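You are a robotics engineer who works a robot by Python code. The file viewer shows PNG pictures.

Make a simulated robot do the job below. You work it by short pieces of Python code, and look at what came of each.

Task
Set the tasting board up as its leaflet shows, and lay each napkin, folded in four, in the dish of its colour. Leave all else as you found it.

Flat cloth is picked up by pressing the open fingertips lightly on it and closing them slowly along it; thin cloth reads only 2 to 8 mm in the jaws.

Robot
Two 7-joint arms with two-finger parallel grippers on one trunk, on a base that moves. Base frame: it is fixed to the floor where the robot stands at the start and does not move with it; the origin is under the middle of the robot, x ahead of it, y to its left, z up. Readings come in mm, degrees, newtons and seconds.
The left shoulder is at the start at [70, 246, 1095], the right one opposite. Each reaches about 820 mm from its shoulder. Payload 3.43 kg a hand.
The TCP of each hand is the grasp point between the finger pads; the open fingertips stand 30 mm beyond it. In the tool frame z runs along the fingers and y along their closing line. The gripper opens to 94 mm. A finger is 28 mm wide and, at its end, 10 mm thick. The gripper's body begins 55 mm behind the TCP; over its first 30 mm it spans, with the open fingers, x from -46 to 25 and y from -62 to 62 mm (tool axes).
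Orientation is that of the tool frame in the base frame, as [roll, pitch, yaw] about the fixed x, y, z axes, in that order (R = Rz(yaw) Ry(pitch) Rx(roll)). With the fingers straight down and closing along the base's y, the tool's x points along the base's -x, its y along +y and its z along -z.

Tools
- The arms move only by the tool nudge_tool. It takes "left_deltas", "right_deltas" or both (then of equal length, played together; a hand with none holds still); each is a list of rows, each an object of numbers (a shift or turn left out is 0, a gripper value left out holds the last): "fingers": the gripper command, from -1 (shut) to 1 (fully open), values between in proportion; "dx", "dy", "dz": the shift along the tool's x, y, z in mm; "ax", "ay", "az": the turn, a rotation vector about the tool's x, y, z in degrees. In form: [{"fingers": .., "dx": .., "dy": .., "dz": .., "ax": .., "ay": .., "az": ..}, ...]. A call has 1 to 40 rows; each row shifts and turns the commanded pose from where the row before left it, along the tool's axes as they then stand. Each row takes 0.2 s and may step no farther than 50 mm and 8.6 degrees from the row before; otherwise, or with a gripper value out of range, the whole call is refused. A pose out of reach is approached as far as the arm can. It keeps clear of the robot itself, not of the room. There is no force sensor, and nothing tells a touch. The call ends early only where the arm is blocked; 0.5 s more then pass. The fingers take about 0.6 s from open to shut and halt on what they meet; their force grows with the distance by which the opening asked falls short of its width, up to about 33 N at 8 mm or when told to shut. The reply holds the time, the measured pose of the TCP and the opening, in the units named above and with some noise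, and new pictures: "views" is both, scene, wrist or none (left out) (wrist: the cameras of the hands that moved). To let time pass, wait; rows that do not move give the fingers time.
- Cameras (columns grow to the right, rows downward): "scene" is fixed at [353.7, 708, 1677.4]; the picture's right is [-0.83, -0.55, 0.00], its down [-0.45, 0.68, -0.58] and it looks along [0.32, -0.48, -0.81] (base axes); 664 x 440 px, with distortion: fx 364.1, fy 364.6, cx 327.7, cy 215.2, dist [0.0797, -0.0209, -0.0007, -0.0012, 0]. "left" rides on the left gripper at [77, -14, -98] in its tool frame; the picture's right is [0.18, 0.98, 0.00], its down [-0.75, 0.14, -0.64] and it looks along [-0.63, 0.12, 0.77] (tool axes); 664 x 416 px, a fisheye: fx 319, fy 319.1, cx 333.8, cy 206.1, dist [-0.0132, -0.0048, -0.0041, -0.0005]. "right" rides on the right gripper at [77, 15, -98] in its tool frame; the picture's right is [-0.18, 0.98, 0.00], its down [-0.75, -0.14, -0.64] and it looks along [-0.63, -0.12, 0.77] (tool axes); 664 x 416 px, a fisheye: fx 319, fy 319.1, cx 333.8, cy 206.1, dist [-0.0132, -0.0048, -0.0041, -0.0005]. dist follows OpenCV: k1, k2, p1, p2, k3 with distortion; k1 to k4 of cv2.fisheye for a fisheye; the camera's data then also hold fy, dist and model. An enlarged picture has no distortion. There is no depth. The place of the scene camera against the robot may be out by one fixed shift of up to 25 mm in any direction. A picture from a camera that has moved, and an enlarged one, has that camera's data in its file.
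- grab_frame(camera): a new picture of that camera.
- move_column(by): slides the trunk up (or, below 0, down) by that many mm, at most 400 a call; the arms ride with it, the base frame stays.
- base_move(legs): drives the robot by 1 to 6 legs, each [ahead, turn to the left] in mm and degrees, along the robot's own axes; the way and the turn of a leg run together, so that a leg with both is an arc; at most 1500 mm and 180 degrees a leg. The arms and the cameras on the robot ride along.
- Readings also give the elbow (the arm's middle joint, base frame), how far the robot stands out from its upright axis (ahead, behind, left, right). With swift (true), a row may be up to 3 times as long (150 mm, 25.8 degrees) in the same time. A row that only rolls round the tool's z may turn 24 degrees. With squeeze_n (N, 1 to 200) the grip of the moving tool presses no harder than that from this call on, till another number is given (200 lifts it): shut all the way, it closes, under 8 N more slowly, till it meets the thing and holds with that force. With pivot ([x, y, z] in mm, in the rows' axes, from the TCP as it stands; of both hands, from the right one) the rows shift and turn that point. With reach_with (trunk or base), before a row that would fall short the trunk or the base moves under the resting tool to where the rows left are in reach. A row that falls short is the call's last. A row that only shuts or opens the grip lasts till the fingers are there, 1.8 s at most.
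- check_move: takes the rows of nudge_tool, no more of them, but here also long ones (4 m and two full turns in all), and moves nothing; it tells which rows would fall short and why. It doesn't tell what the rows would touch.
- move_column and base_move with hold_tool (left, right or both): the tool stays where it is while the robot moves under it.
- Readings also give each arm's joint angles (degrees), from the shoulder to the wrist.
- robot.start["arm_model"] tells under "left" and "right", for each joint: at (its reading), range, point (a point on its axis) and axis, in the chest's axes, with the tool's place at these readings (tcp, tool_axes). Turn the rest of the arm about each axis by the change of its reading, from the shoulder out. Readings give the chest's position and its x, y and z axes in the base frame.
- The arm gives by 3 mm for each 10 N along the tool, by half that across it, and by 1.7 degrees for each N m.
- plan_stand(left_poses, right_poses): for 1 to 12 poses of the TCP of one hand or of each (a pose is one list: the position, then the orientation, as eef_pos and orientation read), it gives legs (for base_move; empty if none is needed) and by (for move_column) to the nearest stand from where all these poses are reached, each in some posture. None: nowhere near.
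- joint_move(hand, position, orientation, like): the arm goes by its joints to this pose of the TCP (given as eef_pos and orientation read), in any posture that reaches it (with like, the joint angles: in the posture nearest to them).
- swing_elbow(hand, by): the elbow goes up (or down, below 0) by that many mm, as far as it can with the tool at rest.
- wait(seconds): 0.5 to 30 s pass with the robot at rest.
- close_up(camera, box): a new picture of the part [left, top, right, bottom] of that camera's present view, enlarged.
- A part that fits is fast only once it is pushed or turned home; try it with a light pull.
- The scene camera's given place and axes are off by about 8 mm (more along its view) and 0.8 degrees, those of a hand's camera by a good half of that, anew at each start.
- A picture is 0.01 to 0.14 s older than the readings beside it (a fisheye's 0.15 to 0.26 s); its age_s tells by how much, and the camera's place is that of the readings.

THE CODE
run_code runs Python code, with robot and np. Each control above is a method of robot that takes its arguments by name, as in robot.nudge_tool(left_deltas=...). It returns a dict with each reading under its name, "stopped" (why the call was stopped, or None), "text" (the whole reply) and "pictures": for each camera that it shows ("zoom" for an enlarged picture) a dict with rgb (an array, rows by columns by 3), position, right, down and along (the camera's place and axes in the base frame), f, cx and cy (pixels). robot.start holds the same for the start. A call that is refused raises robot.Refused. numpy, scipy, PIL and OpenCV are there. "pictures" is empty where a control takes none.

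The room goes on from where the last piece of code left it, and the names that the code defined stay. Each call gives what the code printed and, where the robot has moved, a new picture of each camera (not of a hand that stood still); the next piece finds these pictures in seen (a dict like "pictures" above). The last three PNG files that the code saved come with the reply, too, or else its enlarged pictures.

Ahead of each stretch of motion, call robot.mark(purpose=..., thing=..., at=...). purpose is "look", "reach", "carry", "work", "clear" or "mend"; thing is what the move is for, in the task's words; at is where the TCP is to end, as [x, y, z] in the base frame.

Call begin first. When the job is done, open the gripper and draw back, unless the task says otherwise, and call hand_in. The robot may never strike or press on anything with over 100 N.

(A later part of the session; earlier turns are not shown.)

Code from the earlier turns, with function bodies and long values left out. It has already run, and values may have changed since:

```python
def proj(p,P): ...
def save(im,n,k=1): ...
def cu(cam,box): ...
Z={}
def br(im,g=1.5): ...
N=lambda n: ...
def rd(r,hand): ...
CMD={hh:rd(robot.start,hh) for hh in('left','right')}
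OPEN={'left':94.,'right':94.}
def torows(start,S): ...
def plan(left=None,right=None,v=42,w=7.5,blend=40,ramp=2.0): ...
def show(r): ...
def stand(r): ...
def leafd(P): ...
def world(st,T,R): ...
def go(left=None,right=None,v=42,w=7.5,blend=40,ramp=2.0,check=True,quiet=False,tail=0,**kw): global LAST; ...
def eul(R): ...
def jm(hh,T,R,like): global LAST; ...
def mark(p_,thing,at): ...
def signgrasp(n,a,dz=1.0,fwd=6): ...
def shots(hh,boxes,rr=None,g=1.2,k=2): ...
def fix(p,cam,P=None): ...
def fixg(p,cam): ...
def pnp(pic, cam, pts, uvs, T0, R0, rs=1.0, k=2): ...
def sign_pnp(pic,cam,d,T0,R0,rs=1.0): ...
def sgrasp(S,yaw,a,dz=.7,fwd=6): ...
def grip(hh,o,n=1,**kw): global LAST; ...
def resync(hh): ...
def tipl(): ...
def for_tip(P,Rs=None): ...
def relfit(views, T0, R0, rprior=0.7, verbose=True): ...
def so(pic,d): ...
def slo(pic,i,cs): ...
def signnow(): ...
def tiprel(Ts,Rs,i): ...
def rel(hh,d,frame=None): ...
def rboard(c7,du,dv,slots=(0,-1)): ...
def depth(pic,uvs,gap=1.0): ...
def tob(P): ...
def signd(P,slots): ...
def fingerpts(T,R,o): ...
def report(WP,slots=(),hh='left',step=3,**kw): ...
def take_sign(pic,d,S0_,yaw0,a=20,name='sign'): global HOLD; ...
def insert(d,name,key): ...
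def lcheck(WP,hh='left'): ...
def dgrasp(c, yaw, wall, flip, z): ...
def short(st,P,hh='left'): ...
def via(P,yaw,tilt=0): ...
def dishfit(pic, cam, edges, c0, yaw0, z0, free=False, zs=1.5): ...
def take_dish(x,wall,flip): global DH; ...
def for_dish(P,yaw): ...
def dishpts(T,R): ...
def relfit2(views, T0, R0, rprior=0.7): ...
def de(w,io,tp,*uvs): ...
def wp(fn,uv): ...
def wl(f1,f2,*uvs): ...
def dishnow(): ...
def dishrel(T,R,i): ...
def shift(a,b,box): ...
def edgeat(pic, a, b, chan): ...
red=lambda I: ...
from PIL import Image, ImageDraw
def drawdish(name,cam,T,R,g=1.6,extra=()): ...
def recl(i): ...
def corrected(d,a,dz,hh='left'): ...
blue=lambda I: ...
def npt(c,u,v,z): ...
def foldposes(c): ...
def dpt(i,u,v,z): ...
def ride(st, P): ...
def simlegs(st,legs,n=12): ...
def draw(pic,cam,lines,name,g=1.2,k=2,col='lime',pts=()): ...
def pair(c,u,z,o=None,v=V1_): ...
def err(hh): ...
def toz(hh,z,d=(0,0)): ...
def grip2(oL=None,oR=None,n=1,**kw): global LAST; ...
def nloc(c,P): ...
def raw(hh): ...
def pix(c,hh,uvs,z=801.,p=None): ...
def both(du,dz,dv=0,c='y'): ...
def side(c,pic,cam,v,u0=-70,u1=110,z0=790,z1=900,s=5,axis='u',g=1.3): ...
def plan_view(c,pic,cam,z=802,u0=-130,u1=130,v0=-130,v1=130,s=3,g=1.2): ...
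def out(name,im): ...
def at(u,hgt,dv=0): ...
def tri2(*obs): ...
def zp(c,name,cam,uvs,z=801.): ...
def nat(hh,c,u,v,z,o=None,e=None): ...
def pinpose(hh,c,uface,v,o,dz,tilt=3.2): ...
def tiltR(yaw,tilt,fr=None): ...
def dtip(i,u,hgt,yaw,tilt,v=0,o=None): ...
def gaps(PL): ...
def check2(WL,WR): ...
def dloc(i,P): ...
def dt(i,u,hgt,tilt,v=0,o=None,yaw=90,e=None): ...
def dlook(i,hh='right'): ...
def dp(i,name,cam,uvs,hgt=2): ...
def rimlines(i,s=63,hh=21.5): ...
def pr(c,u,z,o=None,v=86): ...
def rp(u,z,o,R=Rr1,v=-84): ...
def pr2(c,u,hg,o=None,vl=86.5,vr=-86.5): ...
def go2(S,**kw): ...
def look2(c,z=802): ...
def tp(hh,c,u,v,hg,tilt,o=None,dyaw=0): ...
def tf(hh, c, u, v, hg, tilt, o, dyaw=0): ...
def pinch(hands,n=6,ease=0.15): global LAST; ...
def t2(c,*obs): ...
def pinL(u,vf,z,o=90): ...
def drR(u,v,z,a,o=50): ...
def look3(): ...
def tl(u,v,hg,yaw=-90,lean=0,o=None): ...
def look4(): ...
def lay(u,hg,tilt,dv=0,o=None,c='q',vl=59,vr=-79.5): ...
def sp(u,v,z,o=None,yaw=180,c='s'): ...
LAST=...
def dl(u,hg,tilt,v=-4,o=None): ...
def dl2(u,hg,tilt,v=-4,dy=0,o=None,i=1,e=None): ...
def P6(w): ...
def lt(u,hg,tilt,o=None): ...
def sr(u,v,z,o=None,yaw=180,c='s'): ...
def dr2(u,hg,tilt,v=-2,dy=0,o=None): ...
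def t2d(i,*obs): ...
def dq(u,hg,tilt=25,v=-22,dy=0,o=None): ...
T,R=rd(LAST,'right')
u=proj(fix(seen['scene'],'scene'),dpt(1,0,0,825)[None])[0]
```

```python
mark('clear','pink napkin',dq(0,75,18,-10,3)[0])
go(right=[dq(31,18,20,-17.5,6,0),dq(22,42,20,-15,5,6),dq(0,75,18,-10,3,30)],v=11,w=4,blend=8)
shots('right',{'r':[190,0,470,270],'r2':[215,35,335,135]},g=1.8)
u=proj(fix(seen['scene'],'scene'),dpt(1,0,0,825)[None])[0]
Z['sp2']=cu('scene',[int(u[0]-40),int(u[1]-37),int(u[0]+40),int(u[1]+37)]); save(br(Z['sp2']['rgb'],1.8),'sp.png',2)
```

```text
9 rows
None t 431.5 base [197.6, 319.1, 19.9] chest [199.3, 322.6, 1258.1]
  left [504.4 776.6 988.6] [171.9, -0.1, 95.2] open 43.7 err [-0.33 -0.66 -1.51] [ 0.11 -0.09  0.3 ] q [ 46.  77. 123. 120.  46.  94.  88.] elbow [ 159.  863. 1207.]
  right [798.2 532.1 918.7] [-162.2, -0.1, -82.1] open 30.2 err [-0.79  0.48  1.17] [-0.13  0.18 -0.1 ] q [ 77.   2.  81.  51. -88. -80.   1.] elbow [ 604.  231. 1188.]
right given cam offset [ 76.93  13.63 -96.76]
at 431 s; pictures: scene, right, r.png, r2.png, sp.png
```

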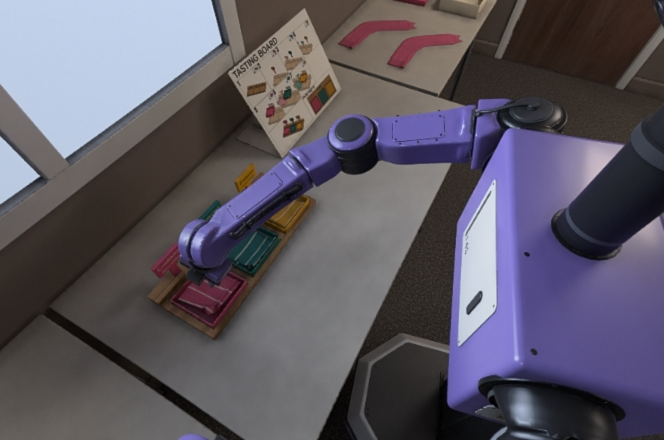

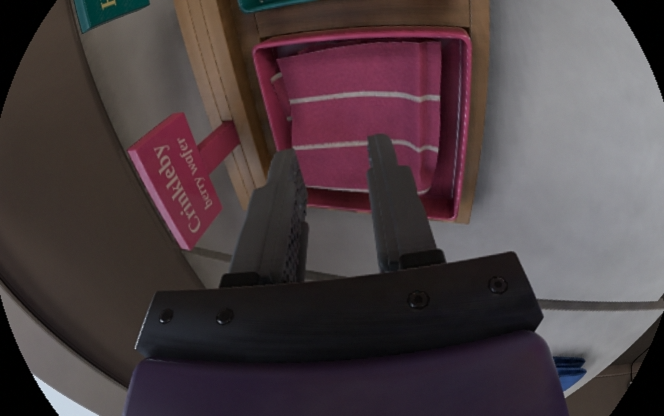

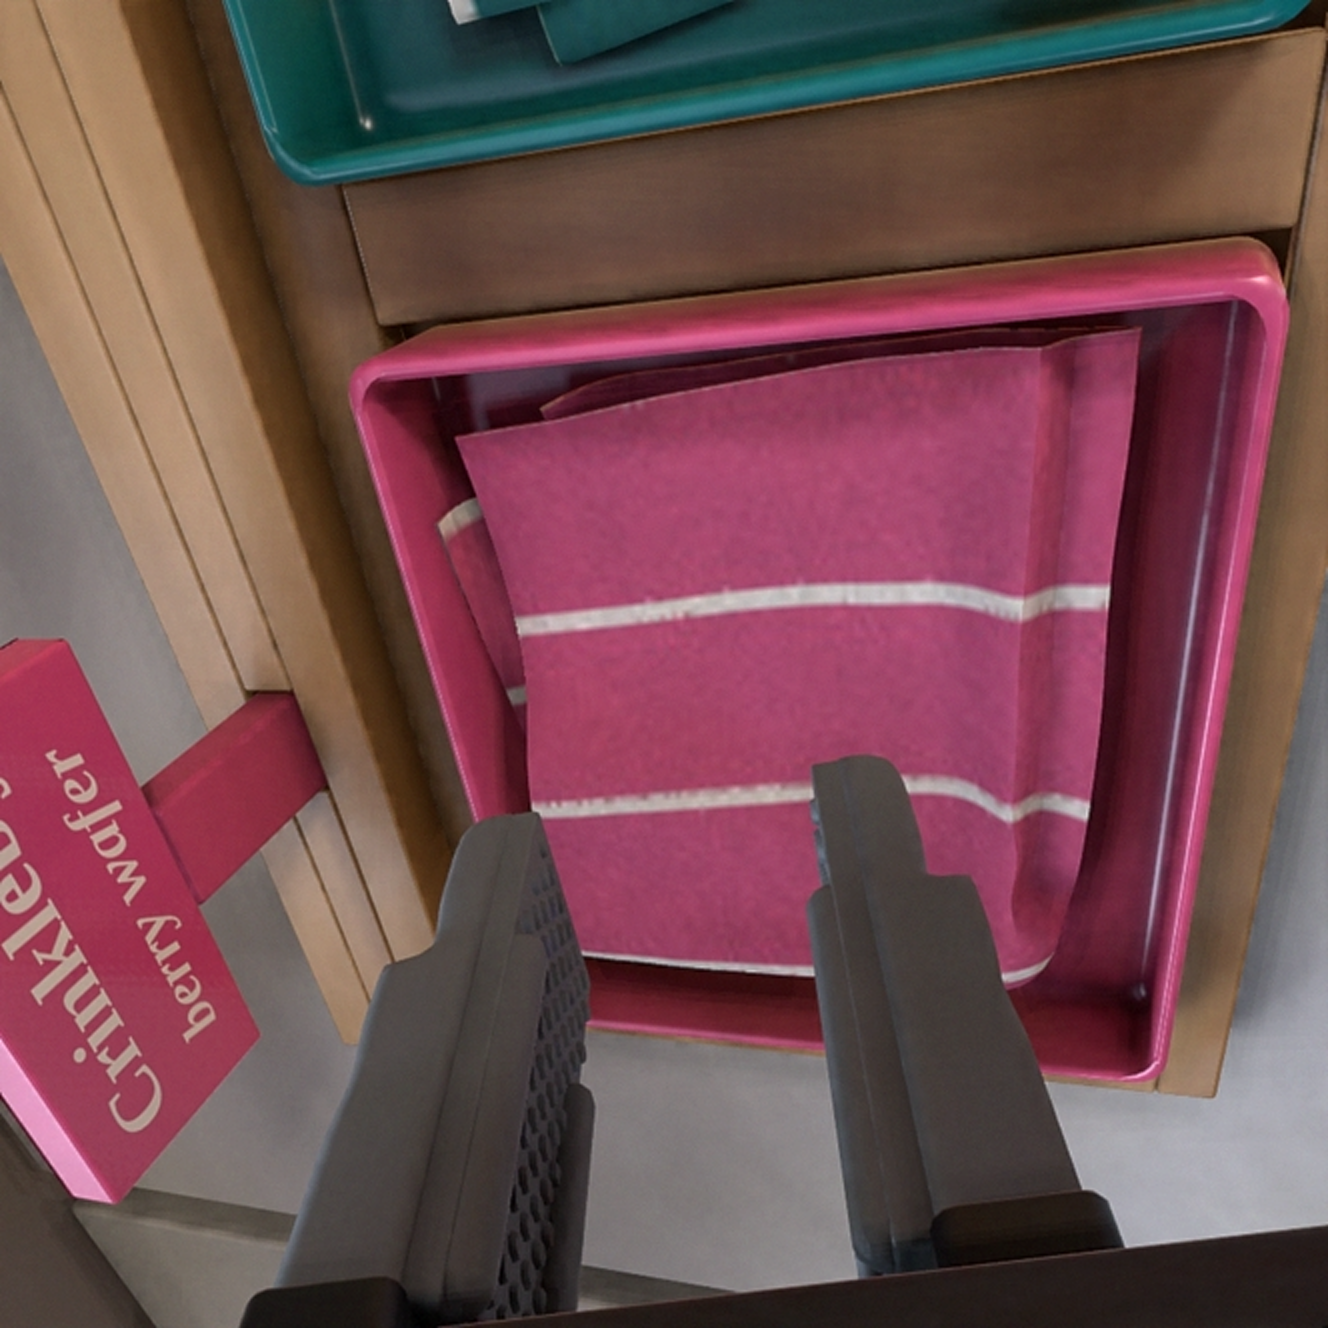

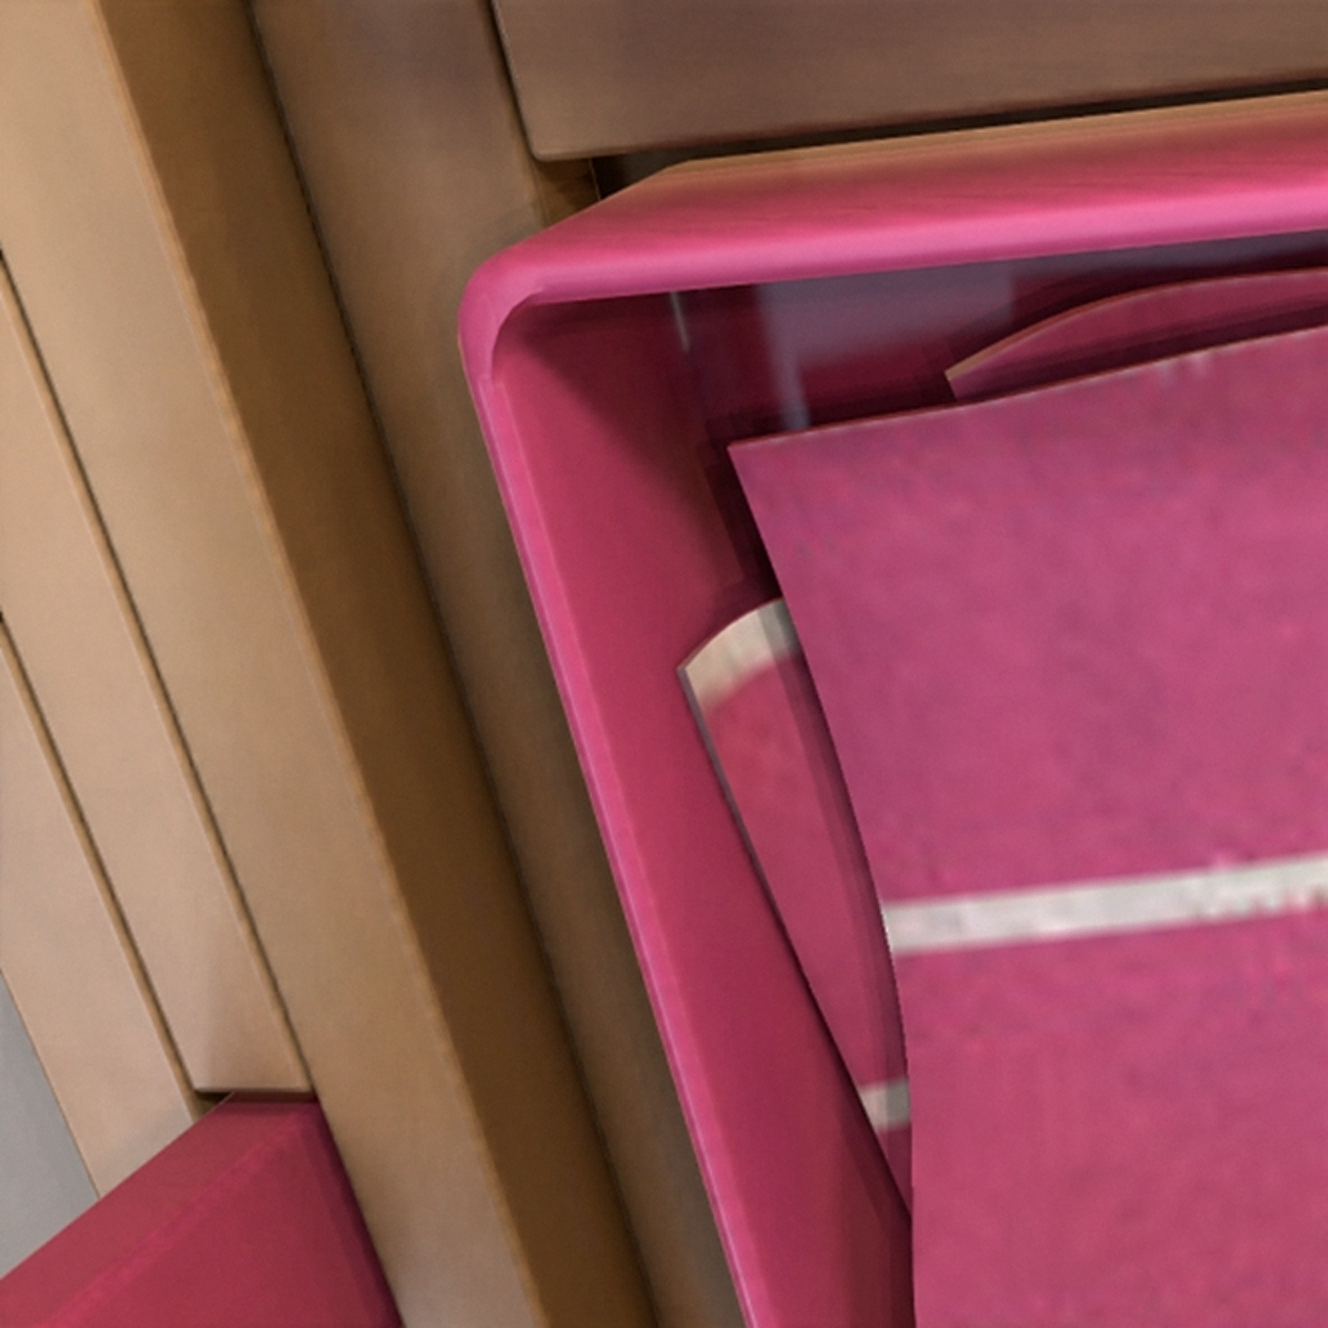

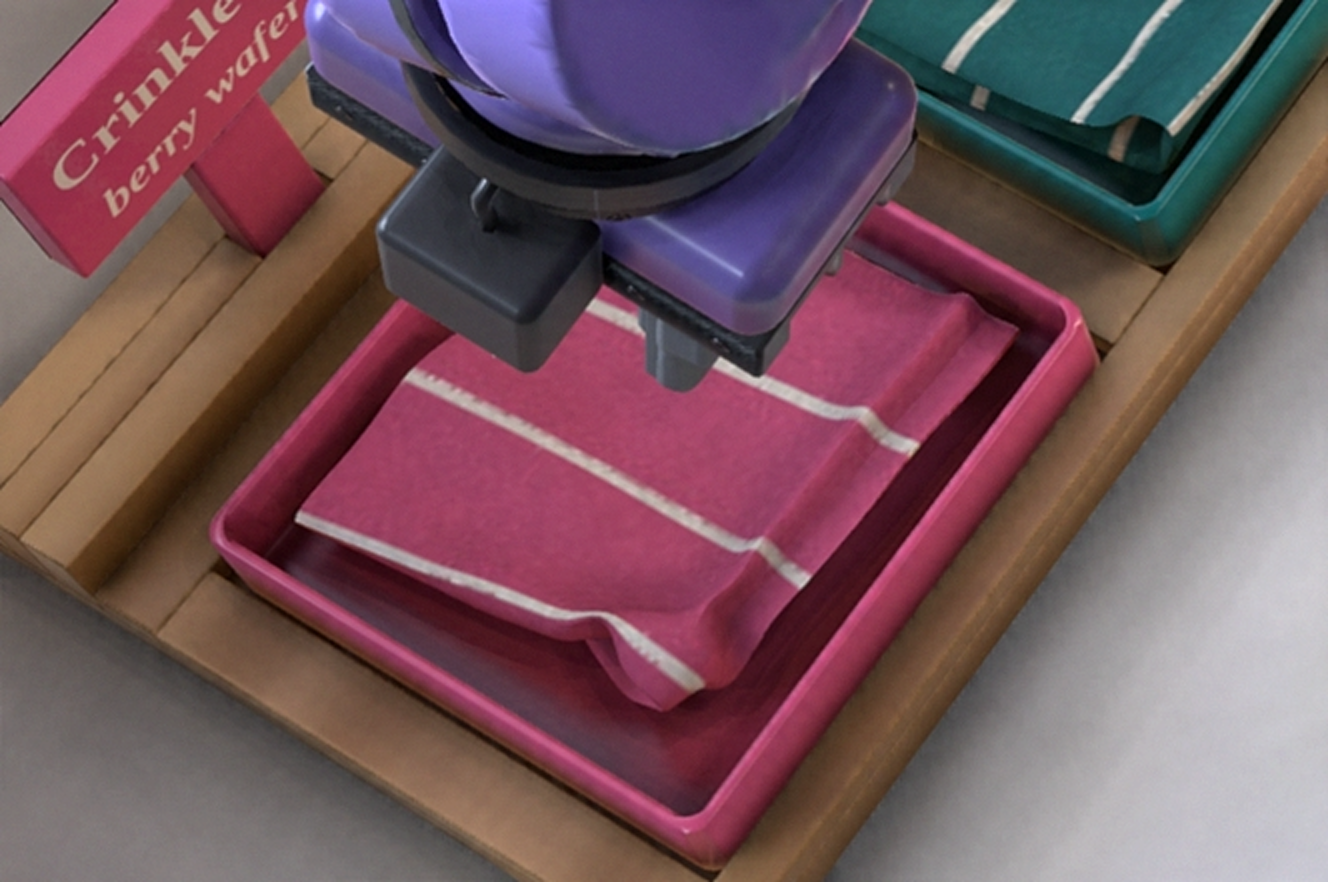

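```python
WR=[(dpt(1,-90,-60,975),tiltR(95,12),70),(np.array([560.,340.,1010.]),tiltR(100,0),94)]
WL=[(CMD['left'][0],CMD['left'][1],94)]
print(lcheck(WR,'right'))
PL=plan(right=WR,v=36,w=6,blend=50); n=len(PL['right'])
rows=torows(CMD['right'],PL['right']); lrows=[dict(fingers=float((OPEN['left']+(94-OPEN['left'])*(k+1)/n)/47-1)) for k in range(n)]
t=robot.check_move(left_deltas=lrows,right_deltas=rows)['text']; print(t); assert 'every row is in reach' in t
mark('clear','tasting board',WR[-1][0])
r=robot.nudge_tool(left_deltas=lrows,right_deltas=rows); LAST=r; CMD['right']=PL['right'][-1][:2]; OPEN['right']=OPEN['left']=94.; show(r)
Z['fin']=cu('scene',[140,155,325,345]); save(br(Z['fin']['rgb'],1.6),'fin.png',2)
Z['lf']=cu('scene',[220,0,350,165]); save(br(Z['lf']['rgb'],1.4),'lf.png',2)
```

```text
every row is in reach
every row is in reach
None t 434.2 base [197.6, 319.1, 19.9] chest [198.5, 321.8, 1262.0]
  left [504.5 777.  988.1] [172.1, 0.1, 95.2] open 93.8 err [-0.23 -0.26 -2.01] [-0.11  0.09  0.3 ] q [ 46.  77. 123. 120.  46.  93.  88.] elbow [ 157.  864. 1213.]
  right [ 559.3  340.8 1008.2] [180.0, 0.2, -75.2] open 93.2 err [-0.7  0.8 -1.8] [ 0.19  0.05 -0.2 ] q [ 89.  46.  79. 131. -69. -98.  31.] elbow [ 621.   17. 1252.]
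at 434 s; pictures: scene, right, left, fin.png, lf.png
```

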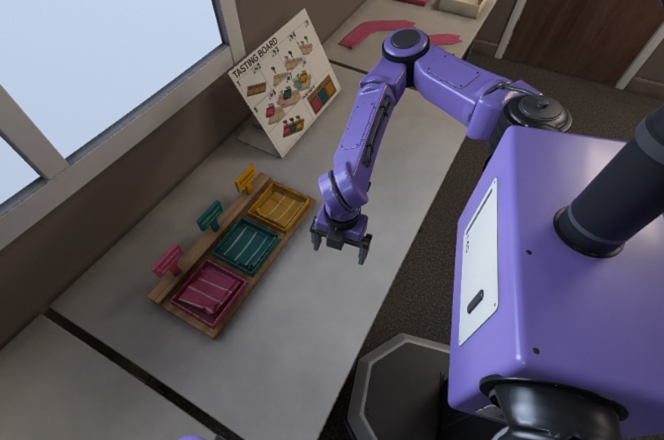

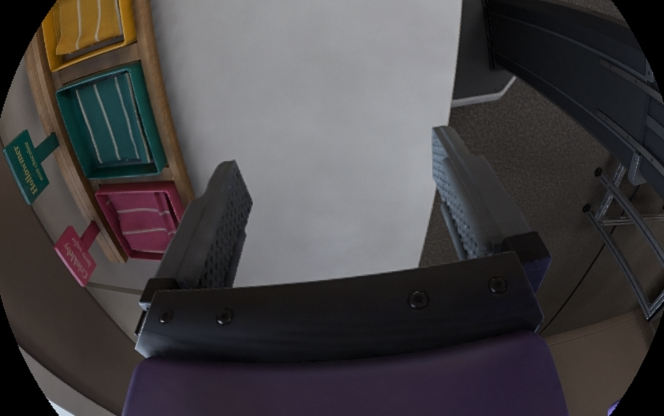

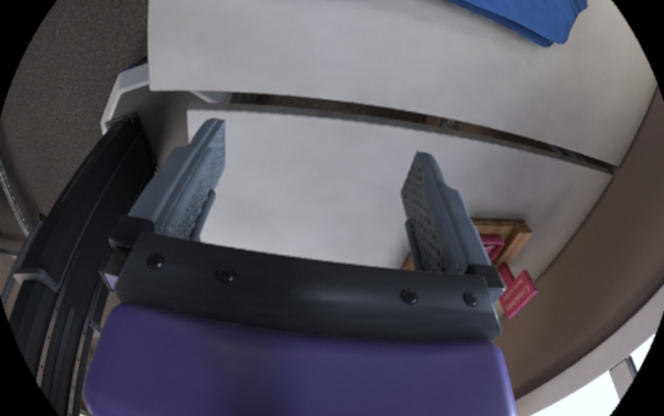

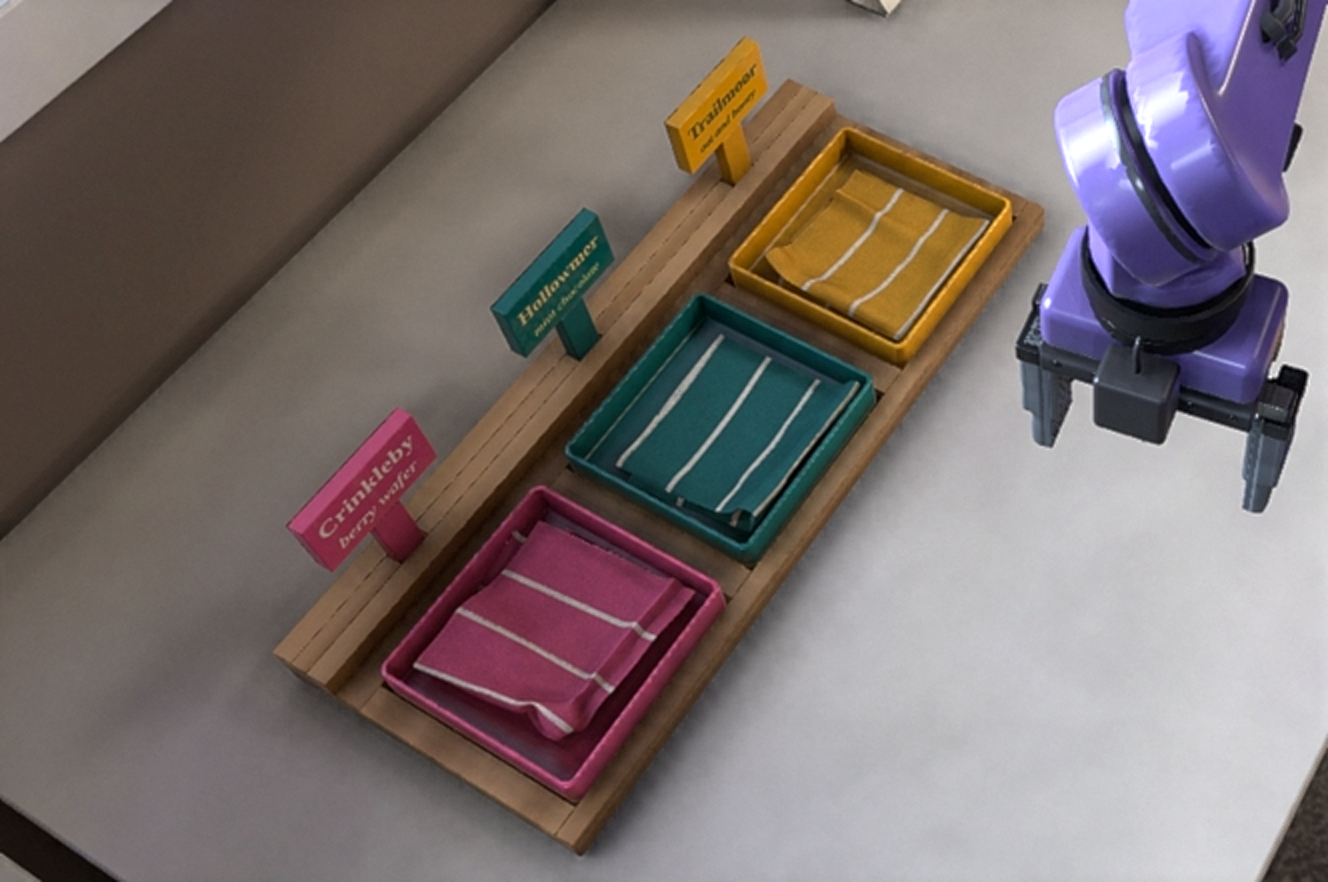

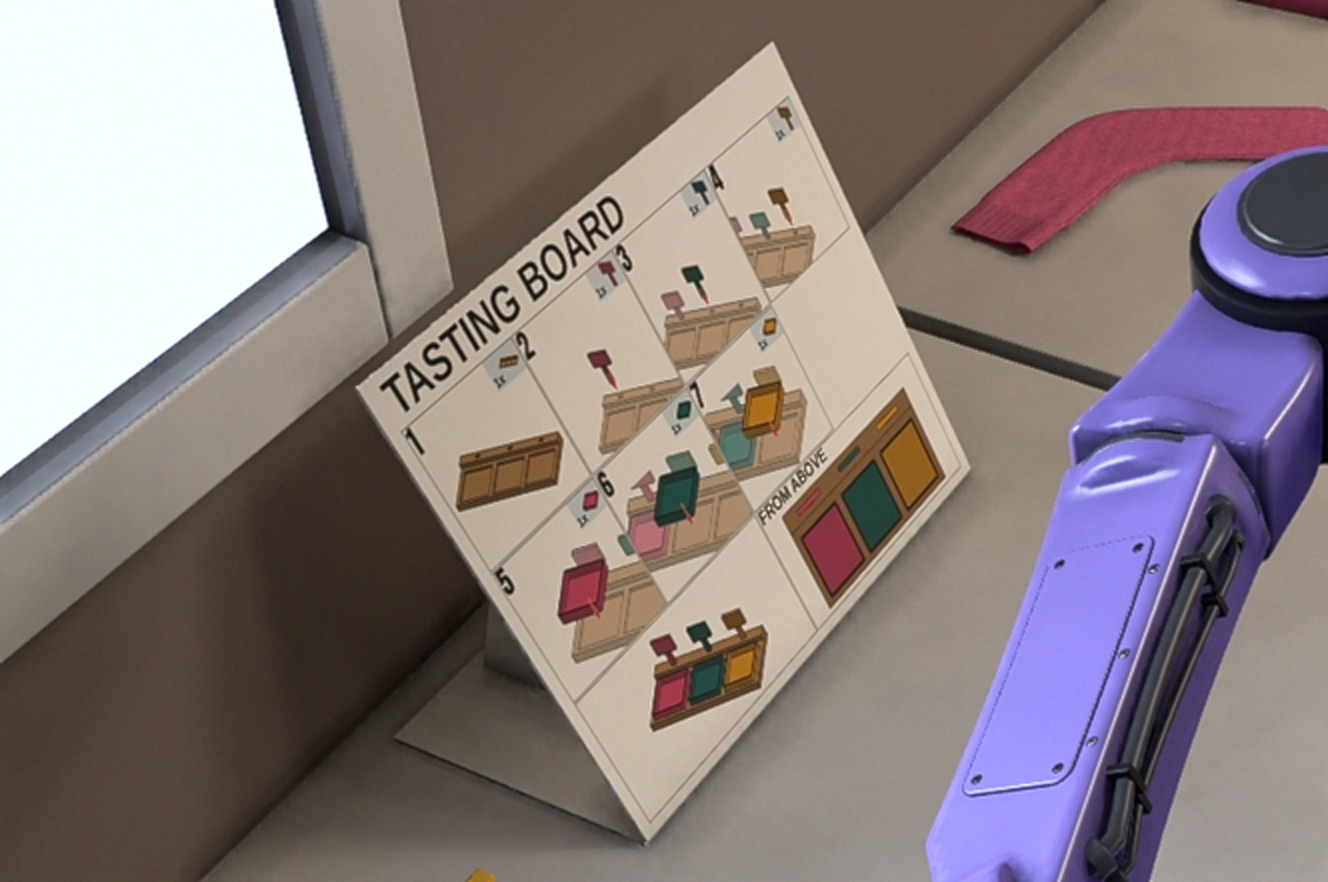

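```python
a=robot.start['pictures']['scene']['rgb']; b=robot.grab_frame(camera='scene')['pictures']['scene']['rgb']
Image.fromarray(np.vstack([a,b]).astype('uint8')).resize((996,1320),Image.BICUBIC).save('cmp.png')
draw(Z['fin'],'scene',[rimlines(i) for i in(-1,0,1)],'rims.png',g=1.6)
```

```text
at 434 s; pictures: cmp.png, rims.png.png
```

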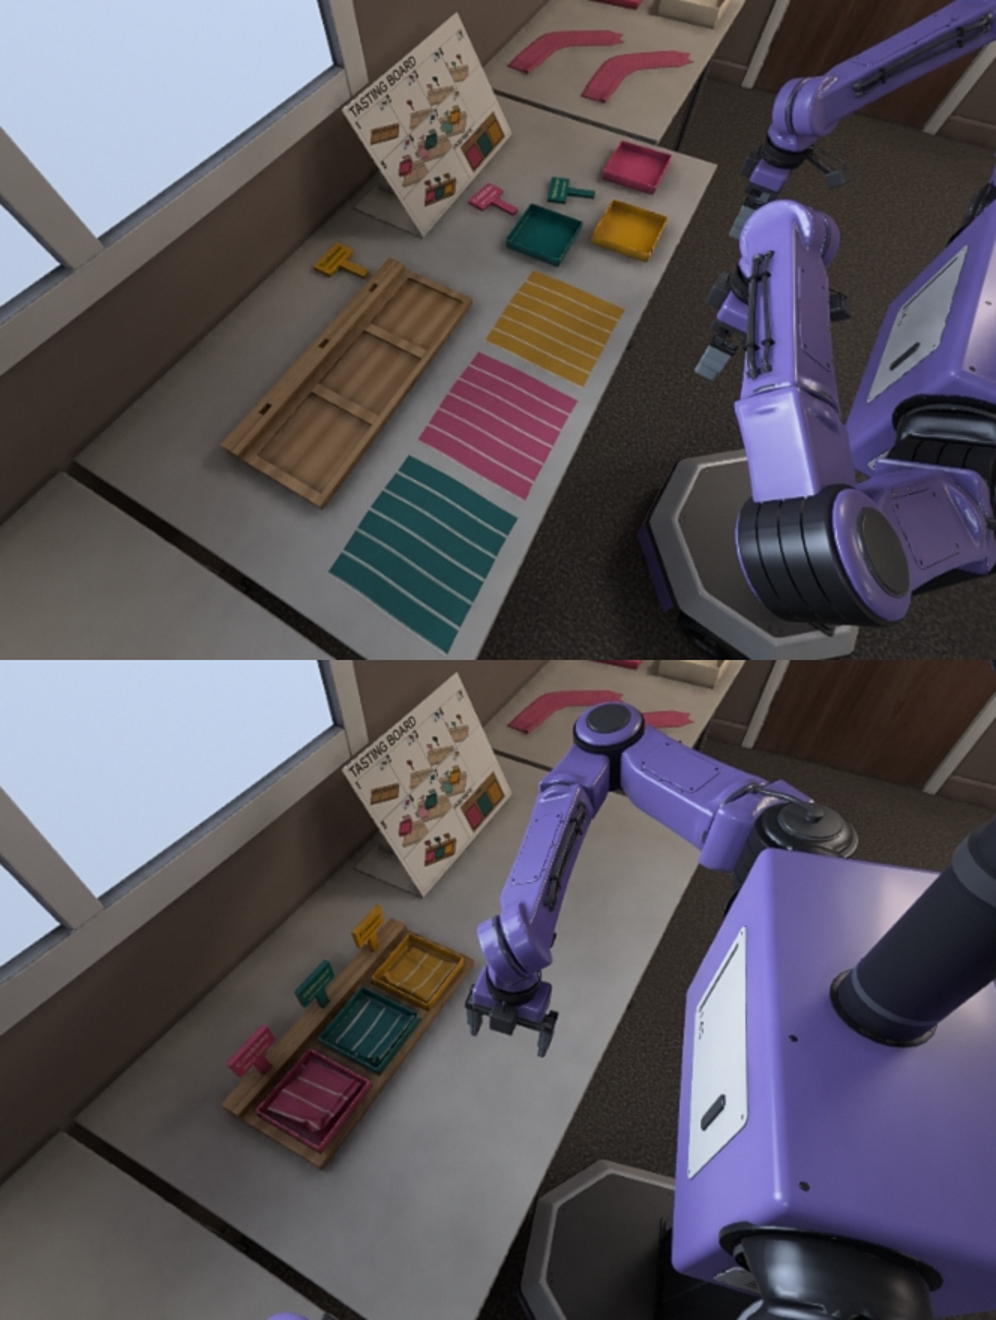

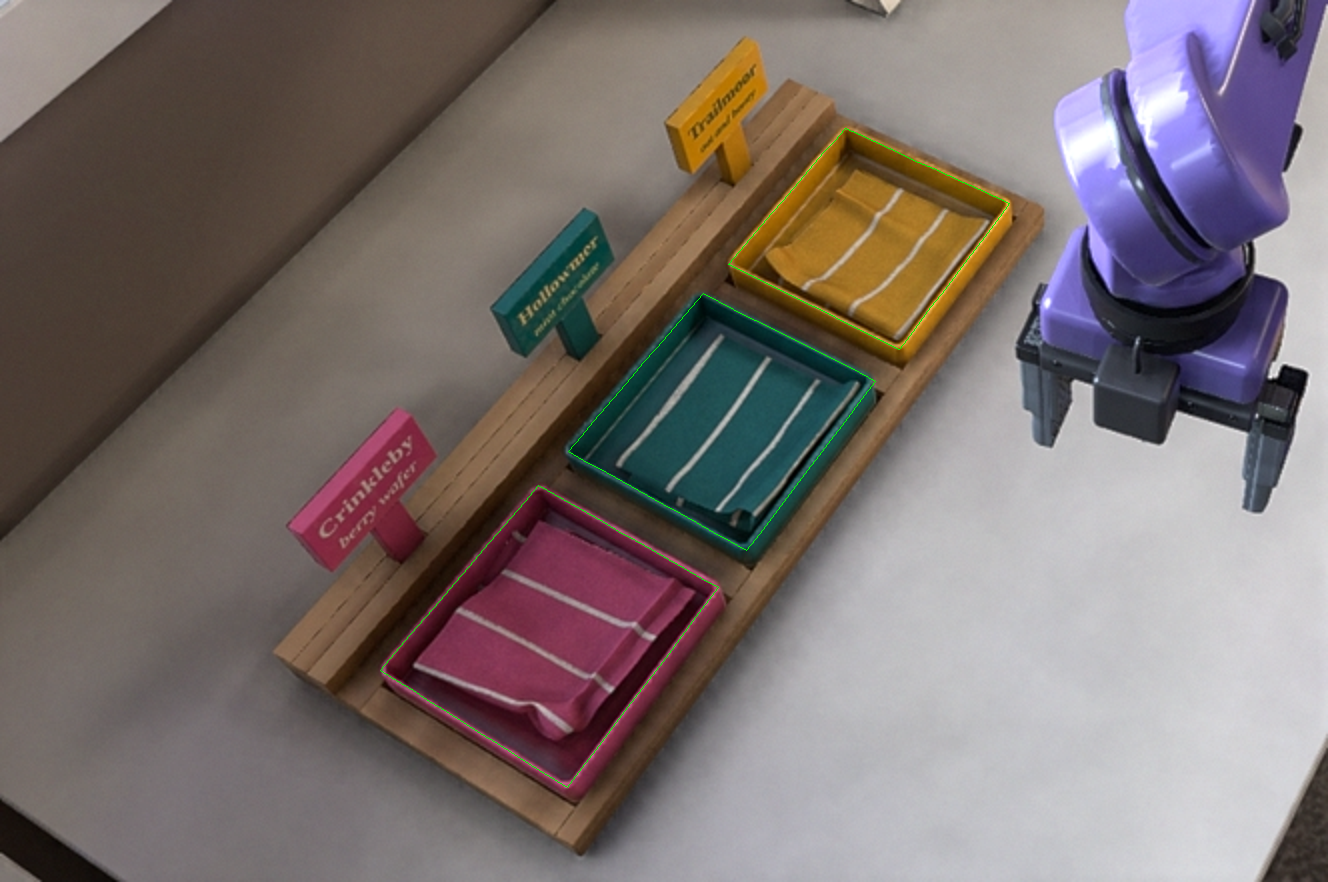

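Request:
hand_in()

```text
Handed in.
```

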